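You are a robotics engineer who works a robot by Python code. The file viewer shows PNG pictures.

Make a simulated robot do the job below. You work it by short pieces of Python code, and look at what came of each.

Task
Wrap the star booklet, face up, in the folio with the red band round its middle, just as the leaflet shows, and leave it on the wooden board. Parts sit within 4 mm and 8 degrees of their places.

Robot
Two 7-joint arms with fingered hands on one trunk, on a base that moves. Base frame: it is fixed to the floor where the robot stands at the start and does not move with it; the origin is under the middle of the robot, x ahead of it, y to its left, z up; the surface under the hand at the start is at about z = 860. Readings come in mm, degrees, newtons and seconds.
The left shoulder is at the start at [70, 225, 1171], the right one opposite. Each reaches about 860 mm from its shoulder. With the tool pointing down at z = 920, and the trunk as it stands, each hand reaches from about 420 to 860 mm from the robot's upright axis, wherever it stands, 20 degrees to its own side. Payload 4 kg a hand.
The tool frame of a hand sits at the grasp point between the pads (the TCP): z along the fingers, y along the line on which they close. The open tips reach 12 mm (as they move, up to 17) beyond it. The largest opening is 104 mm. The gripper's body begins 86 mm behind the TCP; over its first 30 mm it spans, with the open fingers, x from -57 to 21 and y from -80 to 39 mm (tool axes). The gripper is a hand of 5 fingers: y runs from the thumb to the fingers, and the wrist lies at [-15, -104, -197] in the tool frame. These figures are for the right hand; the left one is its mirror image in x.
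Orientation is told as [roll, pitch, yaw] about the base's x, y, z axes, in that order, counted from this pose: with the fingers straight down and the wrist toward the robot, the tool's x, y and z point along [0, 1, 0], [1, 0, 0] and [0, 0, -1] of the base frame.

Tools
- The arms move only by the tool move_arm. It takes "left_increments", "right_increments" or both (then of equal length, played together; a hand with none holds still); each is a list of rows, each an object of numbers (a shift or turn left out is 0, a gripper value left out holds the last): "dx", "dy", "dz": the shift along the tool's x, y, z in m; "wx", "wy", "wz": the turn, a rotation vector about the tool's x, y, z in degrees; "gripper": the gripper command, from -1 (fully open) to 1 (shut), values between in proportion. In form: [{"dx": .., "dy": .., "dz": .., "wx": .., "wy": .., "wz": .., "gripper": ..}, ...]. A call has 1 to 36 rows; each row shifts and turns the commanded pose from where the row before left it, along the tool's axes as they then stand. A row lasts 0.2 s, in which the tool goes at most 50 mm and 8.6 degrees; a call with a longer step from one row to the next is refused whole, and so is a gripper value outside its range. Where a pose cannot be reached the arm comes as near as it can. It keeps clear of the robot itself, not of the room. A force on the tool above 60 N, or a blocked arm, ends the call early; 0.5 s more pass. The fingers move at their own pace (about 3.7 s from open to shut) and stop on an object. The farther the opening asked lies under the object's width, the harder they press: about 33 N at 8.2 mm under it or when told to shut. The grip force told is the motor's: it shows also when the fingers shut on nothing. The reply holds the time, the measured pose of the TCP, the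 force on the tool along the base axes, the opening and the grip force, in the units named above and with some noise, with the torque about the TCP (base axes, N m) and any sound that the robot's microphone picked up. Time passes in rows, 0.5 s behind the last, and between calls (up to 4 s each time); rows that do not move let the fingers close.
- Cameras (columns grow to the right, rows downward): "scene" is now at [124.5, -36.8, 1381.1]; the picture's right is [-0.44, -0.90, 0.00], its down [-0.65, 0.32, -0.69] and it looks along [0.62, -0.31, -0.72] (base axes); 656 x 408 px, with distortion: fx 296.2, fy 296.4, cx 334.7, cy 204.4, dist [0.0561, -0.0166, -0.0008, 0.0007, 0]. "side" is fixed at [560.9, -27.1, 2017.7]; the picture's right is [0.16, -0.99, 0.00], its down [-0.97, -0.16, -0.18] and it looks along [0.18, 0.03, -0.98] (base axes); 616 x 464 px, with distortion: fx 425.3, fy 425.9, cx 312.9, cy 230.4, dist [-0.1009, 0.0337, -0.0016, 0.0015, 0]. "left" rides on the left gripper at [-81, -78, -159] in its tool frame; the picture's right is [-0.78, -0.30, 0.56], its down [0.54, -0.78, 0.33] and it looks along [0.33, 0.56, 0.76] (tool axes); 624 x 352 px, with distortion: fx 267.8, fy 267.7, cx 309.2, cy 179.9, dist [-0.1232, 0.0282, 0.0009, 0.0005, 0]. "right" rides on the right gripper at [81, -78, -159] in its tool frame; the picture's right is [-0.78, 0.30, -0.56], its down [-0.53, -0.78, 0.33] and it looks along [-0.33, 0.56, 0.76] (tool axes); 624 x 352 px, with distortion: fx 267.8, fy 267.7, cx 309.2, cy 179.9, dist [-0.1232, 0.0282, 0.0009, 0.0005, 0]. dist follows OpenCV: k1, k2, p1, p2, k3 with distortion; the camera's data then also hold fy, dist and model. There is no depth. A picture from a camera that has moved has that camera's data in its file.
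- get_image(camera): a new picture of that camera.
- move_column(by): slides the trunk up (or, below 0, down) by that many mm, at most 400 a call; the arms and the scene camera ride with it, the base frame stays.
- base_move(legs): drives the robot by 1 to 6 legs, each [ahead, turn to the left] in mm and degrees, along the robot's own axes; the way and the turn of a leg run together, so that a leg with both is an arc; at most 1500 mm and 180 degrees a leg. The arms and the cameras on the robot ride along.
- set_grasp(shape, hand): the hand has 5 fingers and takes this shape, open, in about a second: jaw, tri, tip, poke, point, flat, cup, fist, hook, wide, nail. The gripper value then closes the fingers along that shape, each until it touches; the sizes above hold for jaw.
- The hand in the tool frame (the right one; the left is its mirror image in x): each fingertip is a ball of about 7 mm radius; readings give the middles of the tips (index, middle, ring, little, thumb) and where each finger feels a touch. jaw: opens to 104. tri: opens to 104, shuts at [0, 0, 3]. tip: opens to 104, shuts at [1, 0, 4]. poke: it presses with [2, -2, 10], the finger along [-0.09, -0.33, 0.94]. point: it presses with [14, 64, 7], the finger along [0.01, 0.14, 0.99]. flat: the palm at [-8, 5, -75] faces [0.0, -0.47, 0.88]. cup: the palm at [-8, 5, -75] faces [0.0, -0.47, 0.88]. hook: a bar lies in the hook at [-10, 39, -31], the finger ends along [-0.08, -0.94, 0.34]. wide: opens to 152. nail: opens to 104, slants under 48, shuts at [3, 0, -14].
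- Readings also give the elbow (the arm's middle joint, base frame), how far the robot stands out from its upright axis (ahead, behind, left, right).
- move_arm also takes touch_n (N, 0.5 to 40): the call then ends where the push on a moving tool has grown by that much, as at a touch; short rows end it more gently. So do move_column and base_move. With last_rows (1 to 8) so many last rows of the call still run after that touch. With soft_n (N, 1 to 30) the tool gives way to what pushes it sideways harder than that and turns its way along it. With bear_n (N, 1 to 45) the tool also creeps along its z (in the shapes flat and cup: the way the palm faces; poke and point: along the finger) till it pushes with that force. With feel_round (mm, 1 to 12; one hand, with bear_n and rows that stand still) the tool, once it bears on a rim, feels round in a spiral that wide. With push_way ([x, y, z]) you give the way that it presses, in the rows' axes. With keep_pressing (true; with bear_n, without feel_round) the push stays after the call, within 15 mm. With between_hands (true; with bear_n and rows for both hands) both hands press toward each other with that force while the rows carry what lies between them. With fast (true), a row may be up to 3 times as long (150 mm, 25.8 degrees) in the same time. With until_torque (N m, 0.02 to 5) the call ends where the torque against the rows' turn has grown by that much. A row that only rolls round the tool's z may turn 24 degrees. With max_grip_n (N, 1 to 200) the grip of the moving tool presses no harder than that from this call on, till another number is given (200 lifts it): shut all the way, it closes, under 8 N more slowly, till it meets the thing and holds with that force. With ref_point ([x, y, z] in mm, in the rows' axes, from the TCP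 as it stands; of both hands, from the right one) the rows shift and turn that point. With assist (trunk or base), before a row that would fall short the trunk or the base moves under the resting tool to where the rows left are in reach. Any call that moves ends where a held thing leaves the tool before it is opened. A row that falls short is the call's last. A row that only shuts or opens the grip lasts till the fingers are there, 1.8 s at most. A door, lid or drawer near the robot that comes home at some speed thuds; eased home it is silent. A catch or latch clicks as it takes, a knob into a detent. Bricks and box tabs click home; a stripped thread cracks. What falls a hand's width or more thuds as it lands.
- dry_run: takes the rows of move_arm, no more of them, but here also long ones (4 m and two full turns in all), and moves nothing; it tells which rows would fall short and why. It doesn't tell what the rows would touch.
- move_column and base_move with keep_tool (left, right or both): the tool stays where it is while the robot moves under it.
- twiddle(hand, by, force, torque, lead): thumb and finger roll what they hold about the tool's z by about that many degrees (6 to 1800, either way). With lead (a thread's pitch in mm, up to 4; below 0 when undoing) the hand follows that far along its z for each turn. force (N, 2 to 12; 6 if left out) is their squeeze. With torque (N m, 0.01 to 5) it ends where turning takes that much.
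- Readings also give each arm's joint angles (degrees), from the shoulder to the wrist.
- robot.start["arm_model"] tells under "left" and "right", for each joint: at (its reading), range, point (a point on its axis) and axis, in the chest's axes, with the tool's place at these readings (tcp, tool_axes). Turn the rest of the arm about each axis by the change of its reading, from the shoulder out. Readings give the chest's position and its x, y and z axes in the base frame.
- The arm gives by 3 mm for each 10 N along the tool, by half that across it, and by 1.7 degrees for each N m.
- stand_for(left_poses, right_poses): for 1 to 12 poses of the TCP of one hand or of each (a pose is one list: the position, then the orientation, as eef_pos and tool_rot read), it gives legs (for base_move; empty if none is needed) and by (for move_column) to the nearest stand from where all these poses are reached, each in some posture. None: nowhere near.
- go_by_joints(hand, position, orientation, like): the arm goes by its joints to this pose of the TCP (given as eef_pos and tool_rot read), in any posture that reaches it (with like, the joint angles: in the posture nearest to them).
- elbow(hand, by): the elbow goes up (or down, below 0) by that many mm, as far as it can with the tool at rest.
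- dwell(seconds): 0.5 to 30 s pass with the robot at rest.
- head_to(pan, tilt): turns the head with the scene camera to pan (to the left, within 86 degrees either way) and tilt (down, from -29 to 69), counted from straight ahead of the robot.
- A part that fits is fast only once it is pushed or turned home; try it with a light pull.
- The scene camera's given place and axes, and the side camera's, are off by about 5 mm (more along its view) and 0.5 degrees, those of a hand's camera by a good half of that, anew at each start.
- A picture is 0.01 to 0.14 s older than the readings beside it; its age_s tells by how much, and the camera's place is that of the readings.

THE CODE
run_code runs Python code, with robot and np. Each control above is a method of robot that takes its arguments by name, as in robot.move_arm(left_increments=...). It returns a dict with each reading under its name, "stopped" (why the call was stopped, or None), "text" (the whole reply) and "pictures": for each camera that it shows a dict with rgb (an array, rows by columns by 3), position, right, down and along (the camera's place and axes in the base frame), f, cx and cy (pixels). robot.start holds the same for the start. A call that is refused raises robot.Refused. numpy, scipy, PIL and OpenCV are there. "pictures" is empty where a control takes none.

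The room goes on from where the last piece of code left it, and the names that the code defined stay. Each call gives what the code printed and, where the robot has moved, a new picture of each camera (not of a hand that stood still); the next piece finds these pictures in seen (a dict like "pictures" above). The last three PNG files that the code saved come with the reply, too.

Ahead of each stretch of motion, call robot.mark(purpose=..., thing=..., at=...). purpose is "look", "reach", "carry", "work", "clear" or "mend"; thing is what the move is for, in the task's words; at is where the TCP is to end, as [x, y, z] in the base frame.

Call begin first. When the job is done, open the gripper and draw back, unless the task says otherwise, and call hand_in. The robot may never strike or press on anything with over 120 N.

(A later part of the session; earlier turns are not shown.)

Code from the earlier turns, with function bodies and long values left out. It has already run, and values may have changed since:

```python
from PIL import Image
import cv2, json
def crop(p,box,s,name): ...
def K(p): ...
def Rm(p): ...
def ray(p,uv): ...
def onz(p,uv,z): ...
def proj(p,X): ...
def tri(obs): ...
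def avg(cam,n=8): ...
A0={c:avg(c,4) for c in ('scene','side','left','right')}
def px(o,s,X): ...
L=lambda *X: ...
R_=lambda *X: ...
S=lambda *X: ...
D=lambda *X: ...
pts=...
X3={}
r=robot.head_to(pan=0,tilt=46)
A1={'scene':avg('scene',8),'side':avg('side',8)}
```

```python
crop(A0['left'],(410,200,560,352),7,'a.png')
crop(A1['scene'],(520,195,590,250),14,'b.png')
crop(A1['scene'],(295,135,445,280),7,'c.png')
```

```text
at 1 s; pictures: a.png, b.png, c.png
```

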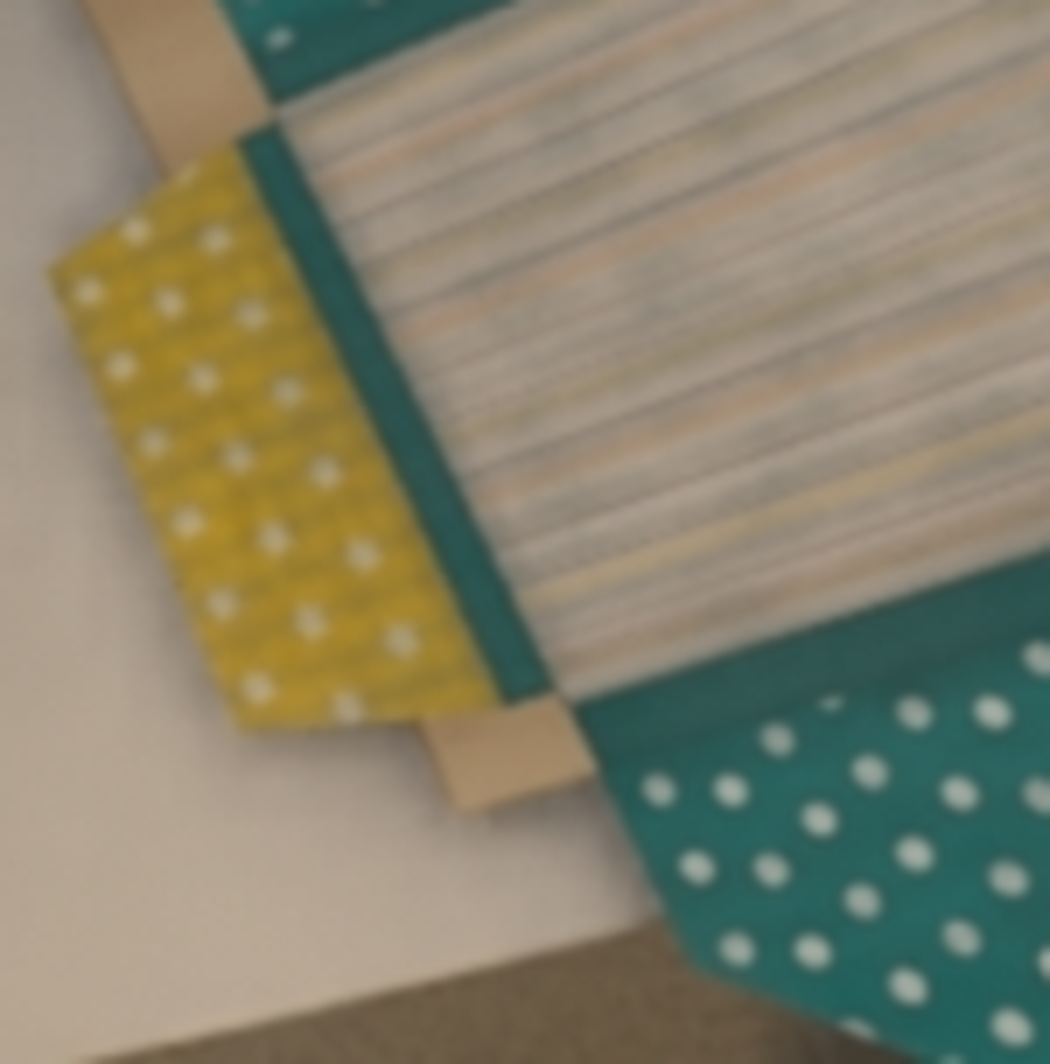

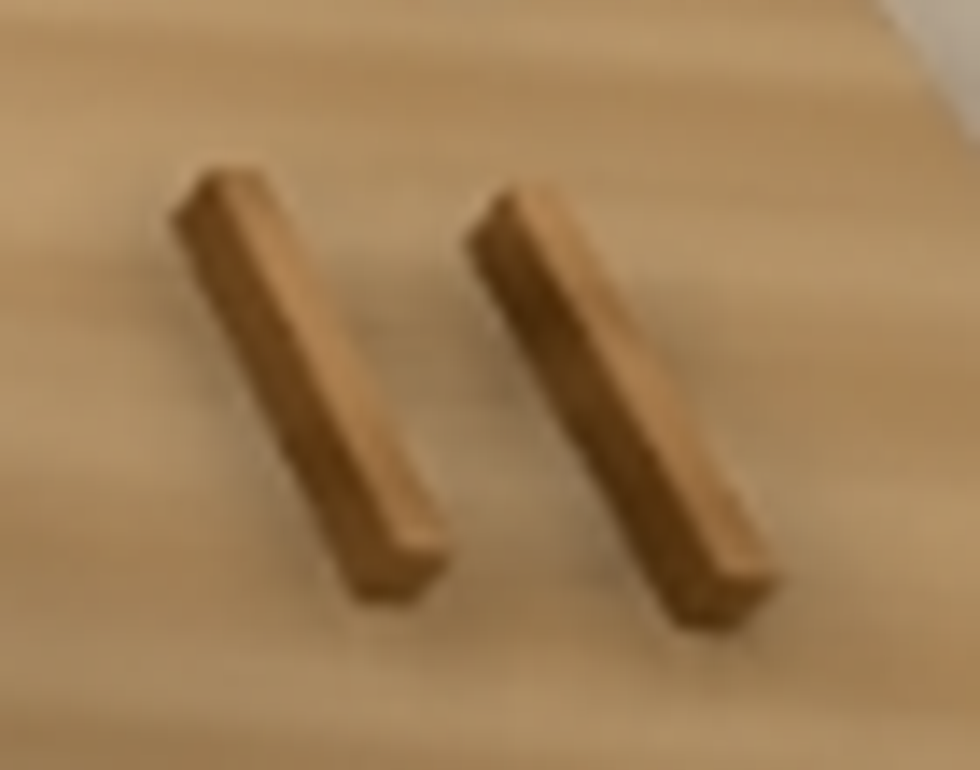

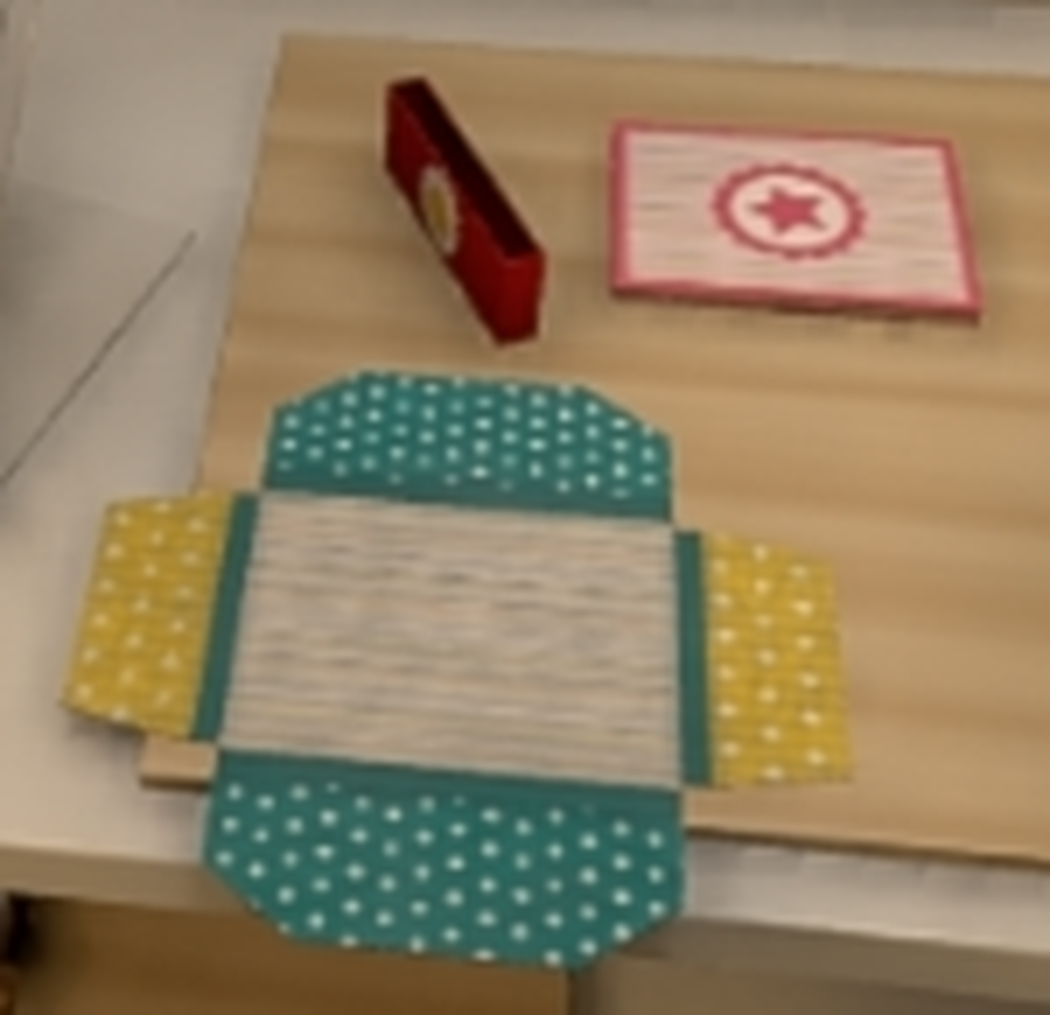

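```python
from scipy.optimize import least_squares
from scipy.spatial.transform import Rotation as Rot
for c in A0: A0[c]['cam']=c
for c in A1: A1[c]['cam']=c
L2=lambda *X:(A0['left'],px((410,200),7,X))
S2=lambda *X:(A1['scene'],px((295,135),7,X))
S3=lambda *X:(A1['scene'],px((520,195),14,X))
S4=lambda *X:(A0['scene'],px((380,150),14,X))
D4=lambda *X:(A0['side'],px((450,300),14,X))
R4=lambda *X:(A0['right'],px((290,220),10,X))
add={'bk FL':[S2(613,119)],'bk FR':[S2(956,138)],'bk NR':[S2(984,309)],'bk NL':[S2(612,286)],
'fo FL':[L2(273,106),S2(260,488)],'fo FR':[S2(673,520)],'fo NR':[S2(682,790)],'fo NL':[L2(565,710),S2(217,750)],
'band top FL':[S2(386,82)],'band top FR':[S2(423,76)],'band top NR':[S2(545,253)],'band top NL':[S2(503,261)],
'band bot NL':[S2(499,345)],'band bot NR':[S2(539,336)],'board FL':[S2(284,34)],
'farflap tipL':[S2(364,370)],'farflap tipR':[S2(584,386)],'farflap shL':[S2(273,409)],'farflap shR':[S2(669,435)],
'rflap F':[S2(835,555)],'rflap N':[S2(855,779)],'lflap F':[L2(45,269),S2(106,500)],'lflap N':[L2(240,733),S2(59,707)],
'nflap tipR':[S2(576,971)],'nflap shR':[S2(687,908)],'nflap tipL':[S2(297,942)],
'nflap shL':[L2(695,968),S2(200,862),S(270,905)],
'board NL':[L2(460,815),S2(137,779),S(193,856)],
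'rail1 top FL':[S3(212,168),S4(226,236),D4(322,182),R4(402,192)],
'rail1 top NL':[S3(397,550),S4(436,505),D4(243,597)],
'rail1 top NR':[S3(455,552),S4(475,496),D4(283,607)],
'rail1 bot NL':[S3(355,603),S4(423,557),D4(217,592)],
'rail1 bot FL':[S3(168,215),S4(217,280),D4(297,180),R4(362,212)],
'rail2 top FL':[S3(510,183),S4(430,190),D4(543,238)],
'rail2 top NL':[S3(720,578),S4(652,443),D4(462,650)],
'rail2 top NR':[S3(780,580),S4(692,434),D4(502,658)],
'board FR':[D(1077,259),(A1['scene'],np.array([548.5,150.5]))],
'board NR':[D(972,827),(A1['scene'],np.array([636.5,275.5])),(A0['scene'],np.array([474.5,197.5]))],
}
del add['board FR']
for k,v in add.items(): pts[k]=pts.get(k,[])+v
CAL={c:np.zeros(6) for c in ('scene','side','left','right')}
def cor(p,cal=None):
    d=(cal or CAL)[p['cam']]; q=dict(p); R=Rm(p)
    u,s,vt=np.linalg.svd(R);R=u@vt
    q['position']=p['position']+R.T@d[:3]
    R2=Rot.from_rotvec(np.radians(d[3:])).as_matrix().T@R
    q['right'],q['down'],q['along']=R2; return q
cams=list(CAL); names=list(pts)
SIG={'scene':[3,3,6,.3,.3,.3],'side':[3,3,6,.3,.3,.3],'left':[1.7,1.7,3,.18,.18,.18],'right':[1.7,1.7,3,.18,.18,.18]}
def res(x):
    cal={c:x[6*i:6*i+6] for i,c in enumerate(cams)}
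    r=[cal[c]/SIG[c] for c in cams]; cache={}
    for j,k in enumerate(names):
        for p,uv in pts[k]:
            if id(p) not in cache: cache[id(p)]=cor(p,cal)
            r.append((proj(cache[id(p)],x[24+3*j:27+3*j])[0]-uv)/0.35)
    return np.concatenate(r)
x0=np.concatenate([np.zeros(24)]+[tri(pts[k])[0] for k in names])
s=least_squares(res,x0,loss='soft_l1')
np.set_printoptions(precision=2,suppress=True)
for i,c in enumerate(cams): CAL[c]=s.x[6*i:6*i+6];print(c,CAL[c])
print(np.std(s.fun[24:])*.35)
for j,k in enumerate(names): X3[k]=s.x[24+3*j:27+3*j];print(k,X3[k])
```

```text
scene [ 0.04  1.92 -1.07  0.02 -0.51 -0.35]
side [ 1.63  0.37 -4.63  0.01 -0.24  0.13]
left [0.43 3.59 3.94 0.24 0.02 0.04]
right [ 1.56 -0.87 -2.39  0.06 -0.21  0.13]
0.3272429005535654
bk FL [ 828.19 -128.28  876.91]
bk FR [ 815.65 -261.17  877.39]
bk NR [ 711.67 -249.9   877.98]
bk NL [ 725.34 -118.17  877.02]
fo FL [624.48  12.54 870.07]
fo FR [ 609.48 -126.49  870.97]
fo NR [ 502.11 -115.33  870.11]
fo NL [515.36  23.97 870.29]
band top FL [807.73 -34.66 909.73]
band top FR [812.71 -48.13 909.51]
band top NR [702.09 -86.44 912.99]
band top NL [699.15 -73.83 910.9 ]
band bot NL [700.19 -73.85 869.76]
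band bot NR [704.14 -87.33 871.44]
board FL [901.45   6.78 868.94]
farflap tipL [684.92 -23.33 871.05]
farflap tipR [ 676.69 -103.27  872.18]
farflap shL [665.57   8.21 870.34]
farflap shR [ 650.86 -130.41  871.33]
rflap F [ 594.   -175.81  870.56]
rflap N [ 506.98 -168.    869.02]
lflap F [618.79  64.32 871.05]
lflap N [531.14  73.38 869.31]
nflap tipR [441.   -78.22 866.49]
nflap shR [ 462.14 -111.8   867.49]
nflap tipL [448.54   1.12 869.58]
nflap shL [474.41  27.74 871.41]
board NL [506.17  47.69 867.59]
rail1 top FL [ 610.1  -447.89  882.85]
rail1 top NL [ 531.1  -439.67  882.59]
rail1 top NR [ 530.37 -447.41  882.77]
rail1 bot NL [ 530.81 -439.43  870.27]
rail1 bot FL [ 609.47 -446.95  871.9 ]
rail2 top FL [ 605.54 -491.23  883.33]
rail2 top NL [ 527.08 -483.25  882.49]
rail2 top NR [ 526.56 -491.36  882.4 ]
board NR [ 444.56 -567.59  865.47]
at 1 s; pictures: none, as the robot has not moved
```

```python
def ctri(obs): return tri([(cor(p),uv) for p,uv in obs])
S5=lambda *X:(A1['scene'],px((120,40),5,X))
S6=lambda *X:(A0['scene'],px((0,90),5,X))
D5=lambda *X:(A0['side'],px((125,110),6,X))
print('leaf BR',ctri([S5(835,872),S6(843,812),(A0['left'],np.array([388,269.5])),R_(8,194)]))
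print('leaf TR',ctri([S5(946,188),S6(692,35),(A0['left'],np.array([277,64.5])),D5(982,655)]))
print('leaf foot',ctri([S5(1015,641),S6(985,495),R_(552,113)]))
print('leaf BL',onz(cor(A1['scene']),px((120,40),5,(163,632)),863))
for X in [(80,1060),(660,915)]: print('table edge',onz(cor(A0['left']),px((410,200),7,X),863.5))
for X in [(0,843),(200,862),(700,912),(1045,950)]: print('table edge',onz(cor(A1['scene']),px((295,135),7,X),863.5))
for X in [(700,826),(1045,858)]: print('board edge',onz(cor(A1['scene']),px((295,135),7,X),869.5))
def ortho(p,z,xr,yr,s=4,name=None,corr=True):
    q=cor(p) if corr else p
    xs=np.arange(xr[1],xr[0],-1/s)-.5/s; ys=np.arange(yr[1],yr[0],-1/s)-.5/s
    G=np.stack(np.meshgrid(xs,ys,indexing='ij'),-1); G=np.concatenate([G,np.full(G.shape[:2]+(1,),z)],-1)
    uv=proj(q,G.reshape(-1,3)).reshape(G.shape[:2]+(2,)).astype(np.float32)
    im=cv2.remap(p['rgb'],uv[...,0],uv[...,1],cv2.INTER_CUBIC)
    for x in range(int(np.ceil(xr[0]/20))*20,int(xr[1]),20):
        r_=int((xr[1]-x)*s); cv2.line(im,(0,r_),(8,r_),(0,0,255),1); cv2.putText(im,str(x),(10,r_+4),0,0.4,(0,0,255))
        for y in range(int(np.ceil(yr[0]/20))*20,int(yr[1]),20):
            cv2.circle(im,(int((yr[1]-y)*s),r_),1,(0,0,255),-1)
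    for y in range(int(np.ceil(yr[0]/20))*20,int(yr[1]),20):
        c_=int((yr[1]-y)*s); cv2.line(im,(c_,0),(c_,8),(0,0,255),1); cv2.putText(im,str(y),(c_-14,20),0,0.4,(0,0,255))
    if name: Image.fromarray(im).save(name)
    return im
crop(A0['right'],(80,180,300,352),5,'a.png')
crop(A0['scene'],(280,190,480,260),6,'b.png')
```

```text
leaf BR (array([600.77, 120.04, 861.81]), [array([-0.4,  0.3]), array([ 0.2, -0.4]), array([ 0.3, -0.8]), array([-1.1, -0.1])])
leaf TR (array([ 735.9 ,   58.54, 1124.79]), [array([0. , 0.3]), array([-0.3,  0.2]), array([ 0.5, -1.7]), array([-0.4,  0.1])])
leaf foot (array([771.96,  40.23, 864.23]), [array([ 0.1, -0. ]), array([-0. ,  0.1]), array([ 0. , -0.2])])
leaf BL [775.07 505.94 863.  ]
table edge [492.46 125.81 863.5 ]
table edge [481.81  28.29 863.5 ]
table edge [485.03  87.99 863.5 ]
table edge [478.72  28.21 863.5 ]
table edge [ 463.06 -116.9   863.5 ]
table edge [ 451.97 -212.37  863.5 ]
board edge [ 488.7  -119.49  869.5 ]
board edge [ 478.84 -217.55  869.5 ]
at 1 s; pictures: a.png, b.png
```

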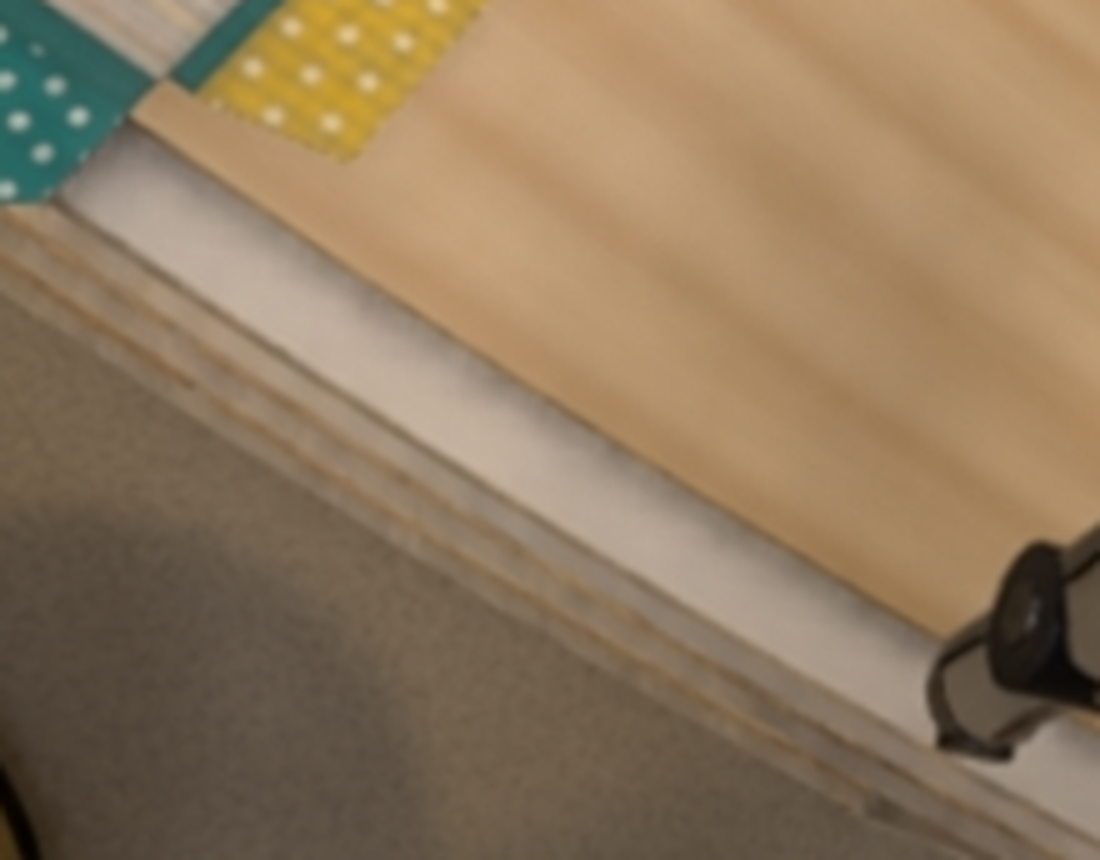

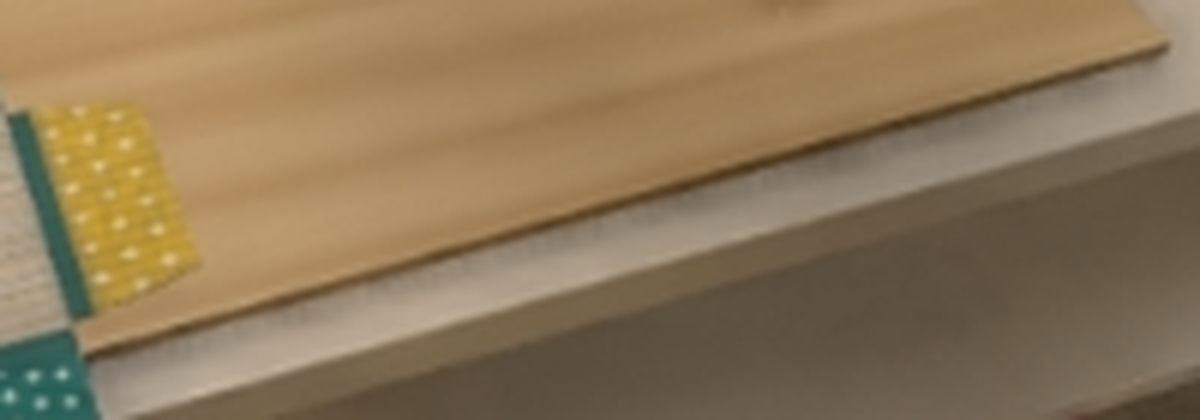

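```python
R0=np.array([[0,1,0],[1,0,0],[0,0,-1.]]).T
def Rrpy(rpy): return Rot.from_euler('xyz',rpy,degrees=True).as_matrix()@R0
def rpyR(R): return Rot.from_matrix(R@R0.T).as_euler('xyz',degrees=True)
def Rz(a): return Rot.from_euler('z',a,degrees=True).as_matrix()
def Rv(v): return Rot.from_rotvec(np.radians(v)).as_matrix()
AM=robot.start['arm_model']
ST=dict(r)
def fk(h,q,chest=None):
    m=AM[h];T=np.eye(4);P_=[]
    for i in range(7):
        a=np.array(m['axis'][i]);a/=np.linalg.norm(a);p=np.array(m['point'][i])
        P_.append(T[:3,:3]@p+T[:3,3])
        R=Rv(a*(q[i]-m['at'][i]));M=np.eye(4);M[:3,:3]=R;M[:3,3]=p-R@p;T=T@M
    c=np.array(ST['chest position'] if chest is None else chest)
    return T[:3,:3]@np.array(m['tcp'])+T[:3,3]+c,T[:3,:3]@np.array(m['tool_axes']).T,np.array(P_)+c
def ik(h,p,R,q0,chest=None,w=0.02):
    rg=np.array(AM[h]['range']);mid=rg.mean(1);hw=(rg[:,1]-rg[:,0])/2
    def f(q):
        a,b,_=fk(h,q,chest)
        return np.concatenate([a-p,np.degrees(Rot.from_matrix(b@R.T).as_rotvec())*3,w*(q-q0),1.5*((q-mid)/hw)**6])
    s=least_squares(f,np.clip(q0,rg[:,0]+.1,rg[:,1]-.1),bounds=(rg[:,0],rg[:,1]))
    return s.x,np.linalg.norm(s.fun[:6])
CMD={h:[np.array(ST[h+'_eef_pos'],float),Rrpy(ST[h+'_tool_rot'])] for h in ('left','right')}
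def row(p0,Ra,p1,Rb,g=None):
    d=Ra.T@(p1-p0)/1000;w=np.degrees(Rot.from_matrix(Ra.T@Rb).as_rotvec())
    o=dict(dx=float(d[0]),dy=float(d[1]),dz=float(d[2]),wx=float(w[0]),wy=float(w[1]),wz=float(w[2]))
    if g is not None:o['gripper']=float(g)
    return o
def dry(h,poses):
    p,R=CMD[h];rows=[]
    for a,b in poses:
        a=np.array(a,float);rows.append(row(p,R,a,b));p,R=a,b
    return robot.dry_run(**{h+'_increments':rows})
print(Rrpy([0,-25,0]))
d=dry('right',[([770,-190,960],Rrpy([0,0,-5.6])),([770,-190,880],Rrpy([0,0,-5.6])),([770,-190,930],Rrpy([0,0,-5.6])),([563,-51,930],Rrpy([0,0,-5.6])),([563,-51,882],Rrpy([0,0,-5.6])),([530,-80,882],Rrpy([0,0,35])),([530,-80,882],Rrpy([0,0,-51]))])
print(d)
```

```text
[[ 0.    0.91  0.42]
 [ 1.    0.    0.  ]
 [ 0.    0.42 -0.91]]
{'stopped': None, 'text': 'every row is in reach\nright fingertips at the last pose, as now bent (base frame): [[571.0, -121.0, 878.0], [558.0, -132.0, 877.0], [545.0, -143.0, 881.0], [532.0, -151.0, 900.0], [493.0, -33.0, 879.0]]', 'every row is in reach': '', 'right fingertips at the last pose, as now bent (base frame)': [[571.0, -121.0, 878.0], [558.0, -132.0, 877.0], [545.0, -143.0, 881.0], [532.0, -151.0, 900.0], [493.0, -33.0, 879.0]], 'pictures': {}}
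at 1 s; pictures: scene, side
```

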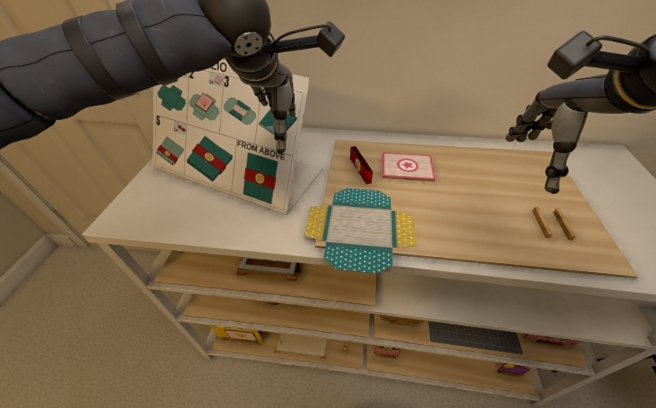

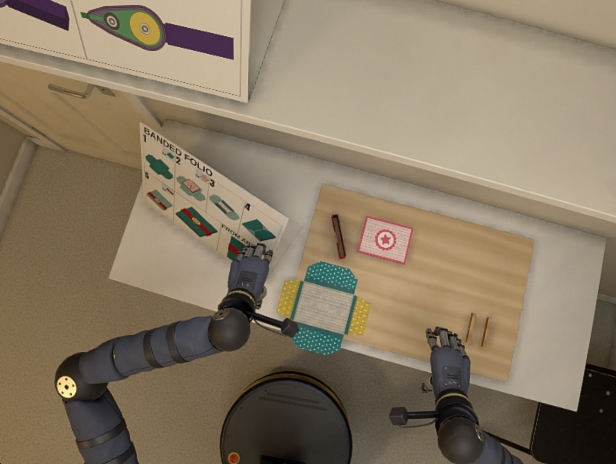

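```python
TIP={'left':np.array([-14,63,0.]),'right':np.array([14,63,0.])}
def tp(h,tip,R): return (np.array(tip,float)-R@TIP[h],R)
def az(a): return np.array([np.cos(np.radians(a)),np.sin(np.radians(a)),0])
def follow(h,poses,q=None,chest=None,pr=True,start=None):
    q=np.array(ST[h+'_joint angles']) if q is None else q
    p,R=CMD[h] if start is None else start
    for a,b in poses:
        w=np.degrees(Rot.from_matrix(R.T@b).as_rotvec());n=int(max(np.linalg.norm(a-p)/60,np.linalg.norm(w)/15))+1
        for t in np.linspace(0,1,n+1)[1:]:
            q,e=ik(h,p+(a-p)*t,R@Rv(w*t),q,chest)
        p,R=np.array(a,float),b
        if pr: P_=fk(h,q,chest)[2];print(np.round(p),np.round(q),round(e,1),'elb',np.round(P_[3]),'wr',np.round(P_[5]))
    return q
C=np.array([525,-70,870.])
for h,a in (('left',130),('left',150),('right',230)):
    R=Rrpy([0,-25,a-180]);R2=Rrpy([0,-10,a-180])
    ps=[tp(h,C+140*az(a)+[0,0,30],R),tp(h,C+122*az(a)+[0,0,-20],R),tp(h,C+100*az(a)+[0,0,40],R),tp(h,C+45*az(a)+[0,0,18],R2)]
    print(h,a,dry(h,ps)['text']);follow(h,ps)
```

```text
left 130 every row is in reach
left fingertips at the last pose, as now bent (base frame): [[499.0, -27.0, 885.0], [513.0, -17.0, 884.0], [526.0, -6.0, 888.0], [534.0, 8.0, 906.0], [430.0, 65.0, 865.0]]
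[409.  90. 873.] [ 57.  66. -92. 134.   7. -26.  58.] 0.0 elb [ 199.  517. 1087.] wr [ 306.  236. 1008.]
[421.  76. 823.] [ 48.  60. -89. 126.  -1. -24.  61.] 0.0 elb [ 209.  499. 1049.] wr [318. 222. 958.]
[435.  59. 883.] [ 60.  59. -91. 131.  13. -30.  56.] 0.0 elb [ 236.  495. 1077.] wr [ 332.  205. 1018.]
[467.  21. 877.] [ 74.  43. -95. 121.  40. -44.  45.] 0.0 elb [ 317.  434. 1101.] wr [ 390.  136. 1053.]
left 150 left hand would fall short: row 1 (row 1: joint 4 at its end (1 is at the shoulder); short by 48.0 mm and 6.0 degrees; another posture of the arm reaches the last pose; with assist the robot looks for a place from which the rows are in reach)
left fingertips at the last pose, as now bent (base frame): [[486.0, -38.0, 885.0], [496.0, -24.0, 884.0], [504.0, -10.0, 888.0], [506.0, 6.0, 906.0], [389.0, 25.0, 865.0]]
[361.  41. 873.] [  59.   45. -108.  144.  -18.  -74.   86.] 5.1 elb [ 278.  445. 1038.] wr [ 217.  142. 1003.]
[377.  32. 823.] [  53.   44. -107.  135.  -23.  -69.   87.] 0.0 elb [ 269.  437. 1013.] wr [230. 134. 958.]
[396.  21. 883.] [ 58.  42. -99. 140.  -9. -72.  80.] 0.0 elb [ 288.  431. 1031.] wr [ 249.  123. 1018.]
[439.  -4. 877.] [ 67.  33. -92. 128.  22. -72.  72.] 0.0 elb [ 336.  388. 1059.] wr [ 328.   77. 1053.]
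right 230 right hand would fall short: row 2, 3, 4 (row 2: joint 1, 7 at its end (1 is at the shoulder); short by 40.0 mm and 0.0 degrees; another posture of the arm reaches the last pose; with assist the robot looks for a place from which the rows are in reach)
right fingertips at the last pose, as now bent (base frame): [[499.0, -112.0, 884.0], [513.0, -122.0, 883.0], [526.0, -134.0, 887.0], [534.0, -147.0, 905.0], [430.0, -205.0, 864.0]]
[ 409. -230.  873.] [ 110.   86. -147.  127. -164.   -3. -131.] 2.3 elb [ 109. -555. 1166.] wr [ 305. -375. 1006.]
[ 421. -216.  823.] [  53.   80.  -94.  120. -146.   -3. -153.] 0.2 elb [ 131. -548. 1123.] wr [ 318. -362.  958.]
[ 435. -199.  883.] [  90.   80. -123.  126. -139.    2. -151.] 0.1 elb [ 145. -549. 1160.] wr [ 332. -345. 1018.]
[ 467. -161.  877.] [  98.   63. -123.  123. -124.   21. -151.] 0.0 elb [ 237. -512. 1182.] wr [ 390. -276. 1053.]
at 1 s; pictures: scene, side
```

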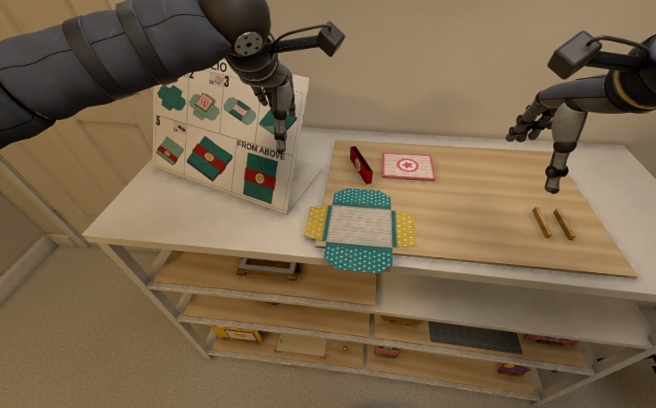

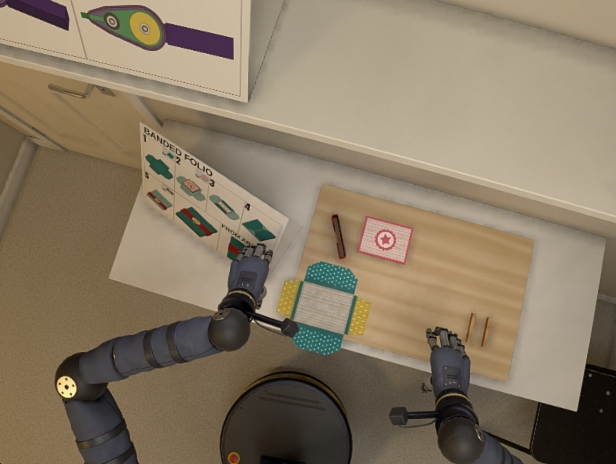

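```python
C=np.array([525,-55,870.])
h='right'
def seq(a,yaw,tilt):
    R=Rrpy([0,-tilt,yaw]);R2=Rrpy([0,-8,yaw])
    return [(np.array([770,-190,880.]),Rrpy([0,0,-6])),(np.array([563,-51,882.]),Rrpy([0,0,-6])),(np.array([525,-55,882.]),Rrpy([0,0,35])),(np.array([525,-55,882.]),Rrpy([0,0,-48])),
      tp(h,C+140*az(a)+[0,0,30],R),tp(h,C+122*az(a)+[0,0,-20],R),tp(h,C+100*az(a)+[0,0,40],R),tp(h,C+45*az(a)+[0,0,18],R2),
      (np.array([746,-87,880.]),Rrpy([0,0,20])),(np.array([420,-45,880.]),Rrpy([0,0,84])),(np.array([520,-55,880.]),Rrpy([0,0,84]))]
q=np.array(ST['right_joint angles'])
follow(h,seq(222,32,20),q)
qf=q.copy();qf[4]+=180;qf[5]*=-1;qf[6]+=180
print();follow(h,seq(222,32,20),qf)
```

```text
[ 770. -190.  880.] [  80.   20.  -88.   48. -121.   54. -136.] 0.0 elb [ 384. -321. 1117.] wr [ 665. -194. 1077.]
[563. -51. 882.] [  89.   24. -104.  102. -133.   75.  -85.] 0.0 elb [ 380. -345. 1158.] wr [ 458.  -55. 1079.]
[525. -55. 882.] [  91.   37. -107.  110. -126.   48. -125.] 0.0 elb [ 348. -408. 1167.] wr [ 448. -127. 1079.]
[525. -55. 882.] [  96.   11. -113.   98. -113.   94.  -43.] 0.0 elb [ 398. -271. 1198.] wr [ 444.   13. 1079.]
[ 378. -192.  878.] [ -21.   64.   -9.  144. -153.   39. -151.] 1.4 elb [  37. -522. 1027.] wr [ 247. -294. 1027.]
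[ 392. -180.  828.] [ -17.   55.  -18.  137. -158.   38. -157.] 0.0 elb [  33. -493.  979.] wr [ 259. -280.  978.]
[ 408. -165.  888.] [  -3.   58.  -22.  142. -152.   49. -151.] 0.1 elb [  81. -503.  990.] wr [ 276. -266. 1038.]
[ 446. -130.  879.] [  27.   49.  -43.  133. -145.   68. -149.] 0.0 elb [ 187. -467.  976.] wr [ 343. -212. 1060.]
[746. -87. 880.] [  81.   16.  -91.   51. -107.   47. -159.] 0.0 elb [ 391. -297. 1122.] wr [ 653. -137. 1077.]
[420. -45. 880.] [ 120.   22. -147.  120.  -94.    2. -172.] 11.9 elb [ 347. -341. 1312.] wr [ 406. -148. 1075.]
[520. -55. 880.] [ 117.   21. -147.  107.  -95.    1. -172.] 40.5 elb [ 357. -333. 1298.] wr [ 464. -153. 1068.]

[ 770. -190.  880.] [ 73.  19. -68.  48.  46. -60.  38.] 0.0 elb [ 378. -314. 1083.] wr [ 665. -194. 1077.]
[563. -51. 882.] [ 68.  25. -79. 102.  34. -89.  79.] 0.0 elb [ 357. -348. 1057.] wr [ 458.  -55. 1079.]
[525. -55. 882.] [ 69.  38. -82. 110.  50. -62.  41.] 0.0 elb [ 328. -413. 1078.] wr [ 448. -127. 1079.]
[525. -55. 882.] [  91.   13. -108.   98.   63.  -99.  135.] 0.0 elb [ 398. -280. 1173.] wr [ 444.   13. 1079.]
[ 378. -192.  878.] [  70.   84. -110.  144.   -6.  -34.   77.] 1.4 elb [ 121. -552. 1145.] wr [ 247. -294. 1027.]
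[ 392. -180.  828.] [  59.   75. -106.  137.  -17.  -36.   85.] 0.0 elb [ 157. -541. 1113.] wr [ 259. -280.  978.]
[ 408. -165.  888.] [  67.   76. -101.  142.    4.  -40.   72.] 0.0 elb [ 163. -541. 1127.] wr [ 275. -266. 1038.]
[ 446. -130.  879.] [  77.   60. -100.  133.   31.  -51.   61.] 0.0 elb [ 250. -501. 1125.] wr [ 343. -212. 1060.]
[746. -87. 880.] [ 80.  16. -88.  51.  71. -48.  20.] 0.0 elb [ 390. -297. 1116.] wr [ 653. -137. 1077.]
[420. -45. 880.] [ 74.  44. -89. 116.  84. -50. -15.] 0.0 elb [ 315. -440. 1103.] wr [ 424. -150. 1077.]
[520. -55. 880.] [ 74.  37. -84.  94.  97. -55. -34.] 0.0 elb [ 337. -408. 1096.] wr [ 524. -160. 1077.]
at 1 s; pictures: none, as the robot has not moved
```

```python
bk=np.array([X3['bk '+k] for k in ('FL','FR','NR','NL')]);BC=bk.mean(0)
e=(bk[0]-bk[1])+(bk[3]-bk[2]);e2=(bk[0]-bk[3])+(bk[1]-bk[2])
print(BC,np.degrees(np.arctan2(e[1],e[0]))-90,np.degrees(np.arctan2(e2[1],e2[0])),np.linalg.norm(e)/2,np.linalg.norm(e2)/2)
fo=np.array([X3['fo '+k] for k in ('FL','FR','NR','NL')]);FC=fo.mean(0)
e=(fo[0]-fo[1])+(fo[3]-fo[2]);e2=(fo[0]-fo[3])+(fo[1]-fo[2])
print(FC,np.degrees(np.arctan2(e[1],e[0]))-90,np.degrees(np.arctan2(e2[1],e2[0])),np.linalg.norm(e)/2,np.linalg.norm(e2)/2)
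pt=np.array([755,-188,985.]);Rt=Rrpy([0,0,-5.8])
qt,e=ik('right',pt,Rt,np.array([80,20,-70,50,46,-66,38.]));print(qt,e)
for t in np.linspace(0,1,9):
    a,b,P_=fk('right',q+(qt-q)*t);print(np.round(a),'fing',np.round(a+b@[0,90,0]),'cam',np.round(a+b@[81,-78,-159]),np.round(P_[3]))
```

```text
[ 770.21 -189.38  877.33] -5.657513865221247 -5.902797459583433 132.95807618620682 103.96827885125705
[562.86 -51.33 870.36] -5.7955758318499875 -5.95733751058537 139.87416293145196 108.83395861029406
[ 81.05  22.87 -68.16  57.96  50.21 -71.48  39.29] 0.0021812181931627627
[ 490. -281. 1111.] fing [ 580. -281. 1112.] cam [ 412. -200. 1270.] [ 250. -499. 1116.]
[ 502. -154. 1140.] fing [ 591. -150. 1125.] cam [ 456. -192. 1325.] [ 271. -483. 1113.]
[ 515.  -74. 1226.] fing [ 593.  -58. 1184.] cam [ 524. -220. 1354.] [ 291. -466. 1111.]
[ 569.  -63. 1322.] fing [ 620.  -18. 1263.] cam [ 601. -255. 1325.] [ 310. -448. 1111.]
[ 667. -105. 1364.] fing [ 688.  -29. 1320.] cam [ 652. -261. 1247.] [ 327. -428. 1113.]
[ 769. -163. 1320.] fing [ 781.  -74. 1321.] cam [ 661. -226. 1171.] [ 343. -406. 1115.]
[ 828. -202. 1209.] fing [ 864. -130. 1248.] cam [ 650. -171. 1136.] [ 357. -384. 1119.]
[ 820. -209. 1081.] fing [ 893. -176. 1120.] cam [ 655. -123. 1139.] [ 370. -361. 1124.]
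[ 755. -188.  985.] fing [ 845. -197.  985.] cam [ 686. -100. 1144.] [ 380. -337. 1130.]
at 1 s; pictures: none, as the robot has not moved
```

```python
def upd(r):
    for k,v in r.items():
        if k not in('pictures','text','stopped'): ST[k]=v
    return r
def show(r,hs=('left','right')):
    print('stopped:',r['stopped'],'t',r.get('time_s'))
    for l in r['text'].split('\n'):
        k=l.split(':')[0]
        if k in('time_s','trunk travel left (down, up)','stands out','chest axes','head pan, tilt','robot x, y, heading') or k.endswith('elbow') or k.endswith('shape'):continue
        if k.startswith('left') and 'left' not in hs or k.startswith('right') and 'right' not in hs: continue
        print(l)
pt=np.array([690,-215,1040.]);Rt=Rrpy([0,0,-5.8])
qt,e=ik('right',pt,Rt,np.array([80,25,-65,70,46,-80,42.]));print(qt,e)
robot.mark(purpose="reach",thing="star booklet",at=[770,-184,880])
try:
    r=upd(robot.go_by_joints(hand='right',position=list(pt),orientation=[0,0,-5.8],like=[float(a) for a in qt]));show(r)
    CMD['right']=[pt,Rt]
except robot.Refused as ex: print('refused',ex)
```

```text
[ 81.11  34.44 -63.17  79.58  51.87 -83.43  43.97] 0.0024201331898967217
stopped: None t 6.2
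left_eef_pos: [603.5, 97.5, 1090.2]
left_tool_rot: [0.0, 0.1, 0.1]
left_ft_force: [0.7, -0.1, 0.5]
left_ft_torque: [0.01, 0.03, 0.04]
left_grip_width: 103.4
left_grip_force: 0.0
left_fingertips: [[-6.6, 57.9, 3.2], [11.1, 58.4, 4.3], [28.2, 60.2, 0.2], [43.2, 56.7, -20.1], [0.4, -59.2, 1.8]]
left_joint angles: [100.7, 31.7, -83.9, 95.9, 67.0, -84.5, 64.3]
right_eef_pos: [690.0, -213.6, 1039.7]
right_tool_rot: [-0.2, 0.1, -5.7]
right_ft_force: [0.1, 0.2, -0.4]
right_ft_torque: [-0.01, 0.02, -0.01]
right_grip_width: 103.6
right_grip_force: 0.0
right_fingertips: [[5.9, 57.3, 2.6], [-11.2, 58.5, 3.8], [-28.4, 59.0, 0.3], [-43.8, 56.9, -18.9], [0.5, -59.1, 1.9]]
right_joint angles: [79.9, 33.8, -61.1, 79.2, 50.5, -84.2, 42.9]
chest position: [1.7, -1.2, 1170.7]
at 6 s; pictures: scene, right, side
```

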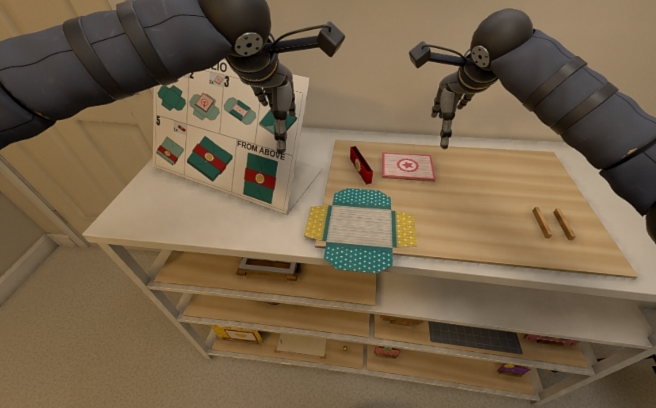

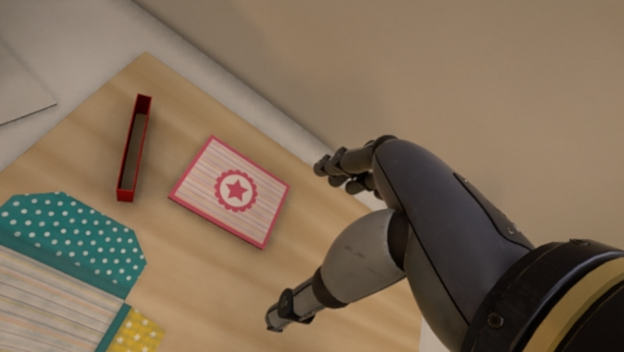

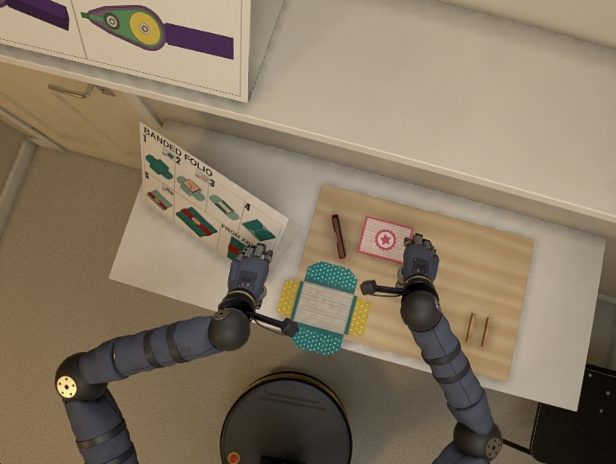

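```python
def grab(c,n=4):
    p=avg(c,n);p['cam']=c
    if c in('left','right'): p['tcp']=np.array(ST[c+'_eef_pos']);p['R']=Rrpy(ST[c+'_tool_rot']);p['tips']=np.array(ST[c+'_fingertips'])
    return p
A2={'right':grab('right',6)}
def meas(h): return np.array(ST[h+'_eef_pos'],float),Rrpy(ST[h+'_tool_rot'])
def tips(h):
    p,R=meas(h);return p+np.array(ST[h+'_fingertips'])@R.T
def plan(h,wps,v=30,w=6,n=None,ease=True,smooth=0):
    # returns list of poses along the waypoints
    ps=[tuple(CMD[h])]+[(np.array(a,float),b) for a,b in wps]
    cost=[0]
    for (a,Ra),(b,Rb) in zip(ps,ps[1:]):
        cost.append(cost[-1]+max(np.linalg.norm(b-a)/v,np.degrees(Rot.from_matrix(Ra.T@Rb).magnitude())/w,1e-6))
    if n is None: n=max(1,int(np.ceil(cost[-1]+(1 if ease else 0))))
    sp=np.ones(n)
    if ease and n>2: sp[0]=sp[-1]=.5
    ss=np.cumsum(sp)/sp.sum()*cost[-1];out=[]
    for s_ in ss:
        i=min(np.searchsorted(cost,s_-1e-9),len(ps)-1);t=(s_-cost[i-1])/(cost[i]-cost[i-1])
        (a,Ra),(b,Rb)=ps[i-1],ps[i]
        out.append((a+(b-a)*t,Ra@Rot.from_rotvec(Rot.from_matrix(Ra.T@Rb).as_rotvec()*t).as_matrix()))
    return out
def mkrows(h,poses,g=None):
    p,R=CMD[h];rows=[]
    for i,(a,b) in enumerate(poses):
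        rows.append(row(p,R,np.array(a,float),b,g[i] if isinstance(g,list) else g));p,R=np.array(a,float),b
    return rows
def run(pl,g={},test=False,quiet=False,**kw):
    args={h+'_increments':mkrows(h,ps,g.get(h)) for h,ps in pl.items()}
    if test:
        t=robot.dry_run(**args)['text'];print(t.split('\n')[0]);return 'every row' in t
    r=upd(robot.move_arm(**args,**kw))
    for h,ps in pl.items():
        if r['stopped'] or 'bear_n' in kw or 'soft_n' in kw: CMD[h]=list(meas(h))
        else: CMD[h]=[np.array(ps[-1][0],float),ps[-1][1]]
    if not quiet: show(r,tuple(pl))
    for h in pl: print(h,'cmd',CMD[h][0],rpyR(CMD[h][1]))
    return r
def go(h,wps,g=None,v=30,w=6,n=None,ease=True,**kw):
    return run({h:plan(h,wps,v,w,n,ease)},{h:g},**kw)
gw=lambda w,m=152:1-2*w/m
r=upd(robot.set_grasp(shape='wide',hand='right'));show(r,('right',))
YB=-5.8;RB=Rrpy([0,0,YB])
r=go('right',[(np.array([770.5,-186.5,925]),RB)],g=gw(120))
print(tips('right'))
A3={'right':grab('right',6)}
crop(A3['right'],(0,60,420,352),3,'a.png')
```

```text
stopped: None t 7.2
right_eef_pos: [690.1, -213.5, 1039.7]
right_tool_rot: [-0.3, 0.1, -5.6]
right_ft_force: [-0.1, -1.2, 0.4]
right_ft_torque: [0.02, 0.02, 0.04]
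right_grip_width: 149.8
right_grip_force: 0.0
right_fingertips: [[5.6, 83.3, -14.1], [-10.6, 82.9, -11.7], [-28.2, 80.0, -14.5], [-45.1, 74.0, -32.5], [-0.1, -82.4, -14.1]]
right_joint angles: [79.9, 33.8, -61.1, 79.2, 50.4, -84.2, 42.8]
chest position: [1.7, -1.3, 1170.7]
stopped: None t 8.8
right_eef_pos: [772.4, -187.3, 924.4]
right_tool_rot: [-0.3, 0.2, -5.6]
right_ft_force: [-0.2, -0.1, 0.1]
right_ft_torque: [-0.04, -0.02, -0.01]
right_grip_width: 122.0
right_grip_force: 0.0
right_fingertips: [[5.6, 66.0, -1.7], [-11.1, 66.5, -1.1], [-27.3, 68.6, -4.4], [-43.1, 64.4, -24.2], [0.1, -64.5, -2.3]]
right_joint angles: [74.9, 18.1, -63.6, 49.0, 44.4, -65.1, 35.3]
right joints allow a turn about the tool's z of: [50.0, -50.0]
chest position: [1.7, -1.2, 1170.7]
right cmd [ 770.5 -186.5  925. ] [ 0.   0.  -5.8]
[[ 838.64 -188.16  925.84]
 [ 837.5  -204.83  925.33]
 [ 838.03 -221.14  928.7 ]
 [ 832.38 -236.36  948.6 ]
 [ 708.23 -180.9   926.92]]
at 9 s; pictures: scene, right, side, a.png
```

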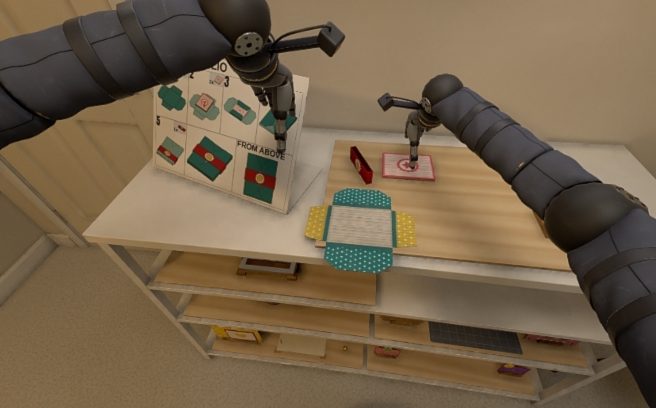

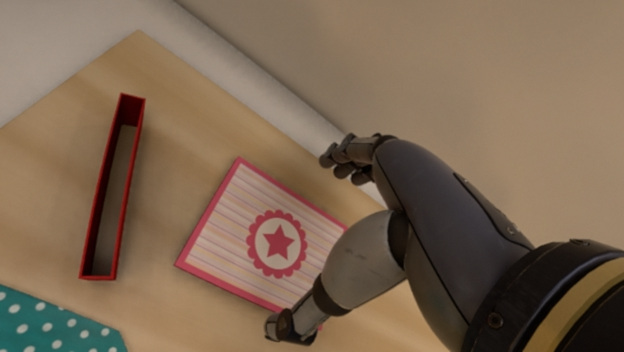

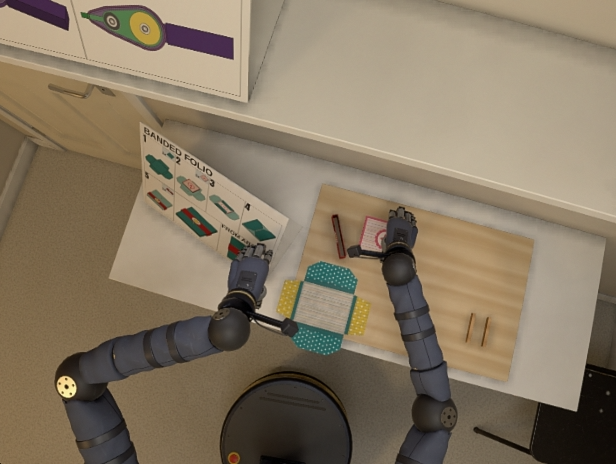

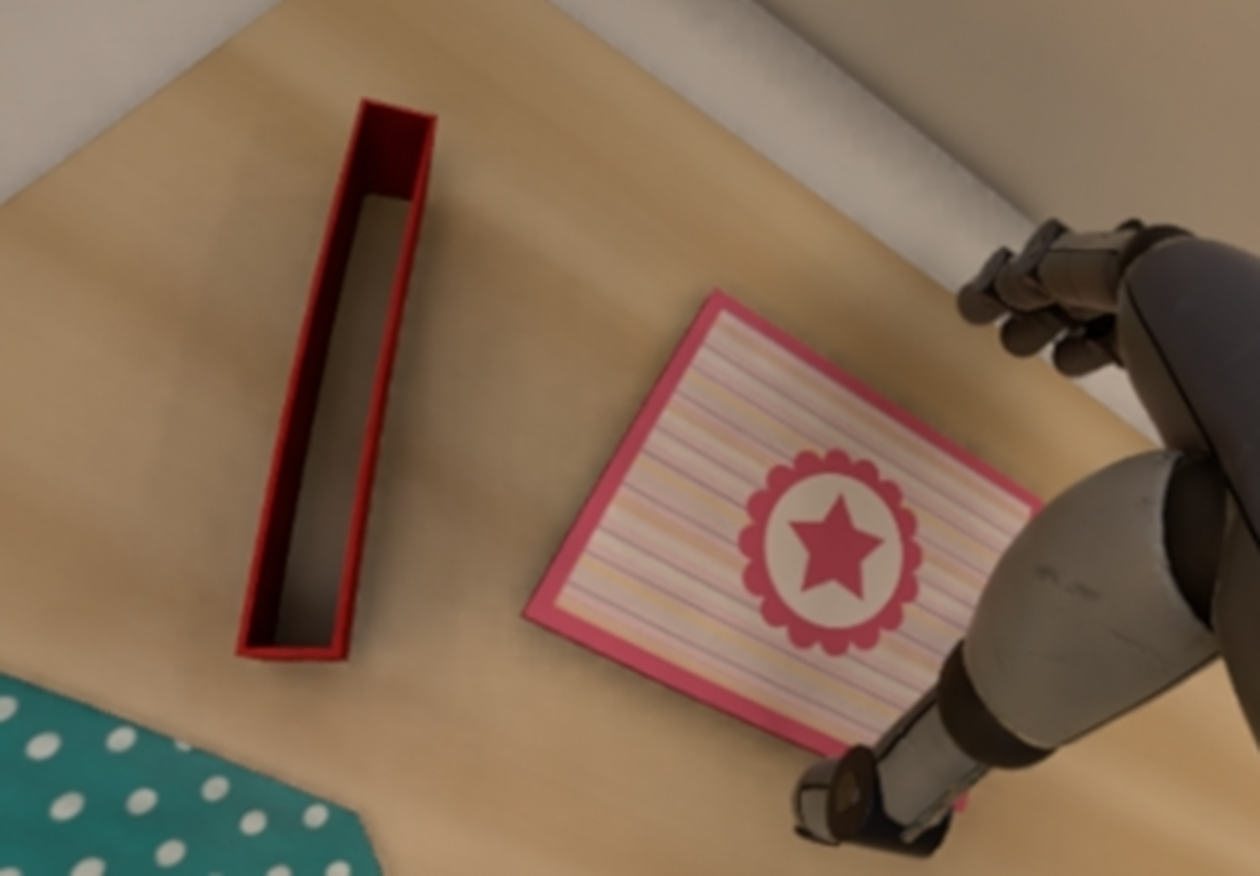

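```python
def multi(items,name,s=10,sz=44,cols=3,marks=None):
    # zoomed patches round given pixel centres, with pixel ticks
    ims=[]
    for it in items:
        p,c=it[0],it[1];x0,y0=int(c[0]-sz/2),int(c[1]-sz/2)
        im=np.array(Image.fromarray(p['rgb']).crop((x0,y0,x0+sz,y0+sz)).resize((sz*s,sz*s),Image.BICUBIC))
        im=(255*(im/255.)**0.7).astype(np.uint8)
        if len(it)>2:
            for m in it[2]: cv2.drawMarker(im,(int((m[0]+.5-x0)*s),int((m[1]+.5-y0)*s)),(0,255,255),0,10,1)
        cv2.putText(im,f'{x0},{y0}',(4,14),0,.5,(255,255,255));im[0]=0;im[:,0]=0;ims.append(im)
    while len(ims)%cols: ims.append(ims[0]*0)
    Image.fromarray(np.vstack([np.hstack(ims[i:i+cols]) for i in range(0,len(ims),cols)])).save(name)
a3=A3['right'];a2=A2['right']
mk=lambda p:proj(cor(p),np.array(list(X3.values())))
multi([(a3,(132,108),mk(a3)),(a3,(98,270),mk(a3)),(a3,(240,160),mk(a3)),(a3,(178,262),mk(a3)),(a3,(338,162),proj(cor(a3),tips('right'))),(a3,(280,326),proj(cor(a3),tips('right')))],'a.png')
multi([(a2,(143,105),mk(a2)),(a2,(125,192),mk(a2)),(a2,(213,138),mk(a2)),(a2,(170,197),mk(a2)),(a2,(288,186),mk(a2)),(a2,(262,247),mk(a2))],'b.png')
```

```text
Traceback (most recent call last):
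  File "code15", line 16, in <module>
    multi([(a3,(132,108),mk(a3)),(a3,(98,270),mk(a3)),(a3,(240,160),mk(a3)),(a3,(178,262),mk(a3)),(a3,(338,162),proj(cor(a3),tips('right'))),(a3,(280,326),proj(cor(a3),tips('right')))],'a.png')
    ~~~~~^^^^^^^^^^^^^^^^^^^^^^^^^^^^^^^^^^^^^^^^^^^^^^^^^^^^^^^^^^^^^^^^^^^^^^^^^^^^^^^^^^^^^^^^^^^^^^^^^^^^^^^^^^^^^^^^^^^^^^^^^^^^^^^^^^^^^^^^^^^^^^^^^^^^^^^^^^^^^^^^^^^^^^^^^^^^^^^^^^^^^^^^
  File "code15", line 10, in multi
    for m in it[2]: cv2.drawMarker(im,(int((m[0]+.5-x0)*s),int((m[1]+.5-y0)*s)),(0,255,255),0,10,1)
                    ~~~~~~~~~~~~~~^^^^^^^^^^^^^^^^^^^^^^^^^^^^^^^^^^^^^^^^^^^^^^^^^^^^^^^^^^^^^^^^^
cv2.error: OpenCV(4.12.0) :-1: error: (-5:Bad argument) in function 'drawMarker'
> Overload resolution failed:
>  - Can't parse 'position'. Sequence item with index 0 has a wrong type
>  - Can't parse 'position'. Sequence item with index 0 has a wrong type
at 9 s; pictures: none, as the robot has not moved
```

```python
def multi(items,name,s=10,sz=44,cols=3):
    ims=[]
    for it in items:
        p,c=it[0],it[1];x0,y0=int(c[0]-sz/2),int(c[1]-sz/2)
        im=np.array(Image.fromarray(p['rgb']).crop((x0,y0,x0+sz,y0+sz)).resize((sz*s,sz*s),Image.BICUBIC))
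        im=(255*(im/255.)**0.7).astype(np.uint8)
        if len(it)>2:
            for m in it[2]:
                if abs(m[0]-c[0])<sz and abs(m[1]-c[1])<sz: cv2.drawMarker(im,(int((m[0]+.5-x0)*s),int((m[1]+.5-y0)*s)),(0,255,255),0,10,1)
        cv2.putText(im,f'{x0},{y0}',(4,14),0,.5,(255,255,255));im[0]=0;im[:,0]=0;ims.append(im)
    while len(ims)%cols: ims.append(ims[0]*0)
    Image.fromarray(np.vstack([np.hstack(ims[i:i+cols]) for i in range(0,len(ims),cols)])).save(name)
multi([(a3,(132,108),mk(a3)),(a3,(98,270),mk(a3)),(a3,(240,160),mk(a3)),(a3,(178,262),mk(a3)),(a3,(338,162),proj(cor(a3),tips('right'))),(a3,(280,326),proj(cor(a3),tips('right')))],'a.png')
multi([(a2,(143,105),mk(a2)),(a2,(125,192),mk(a2)),(a2,(213,138),mk(a2)),(a2,(170,197),mk(a2)),(a2,(288,186),mk(a2)),(a2,(262,247),mk(a2))],'b.png')
```

```text
at 9 s; pictures: a.png, b.png
```

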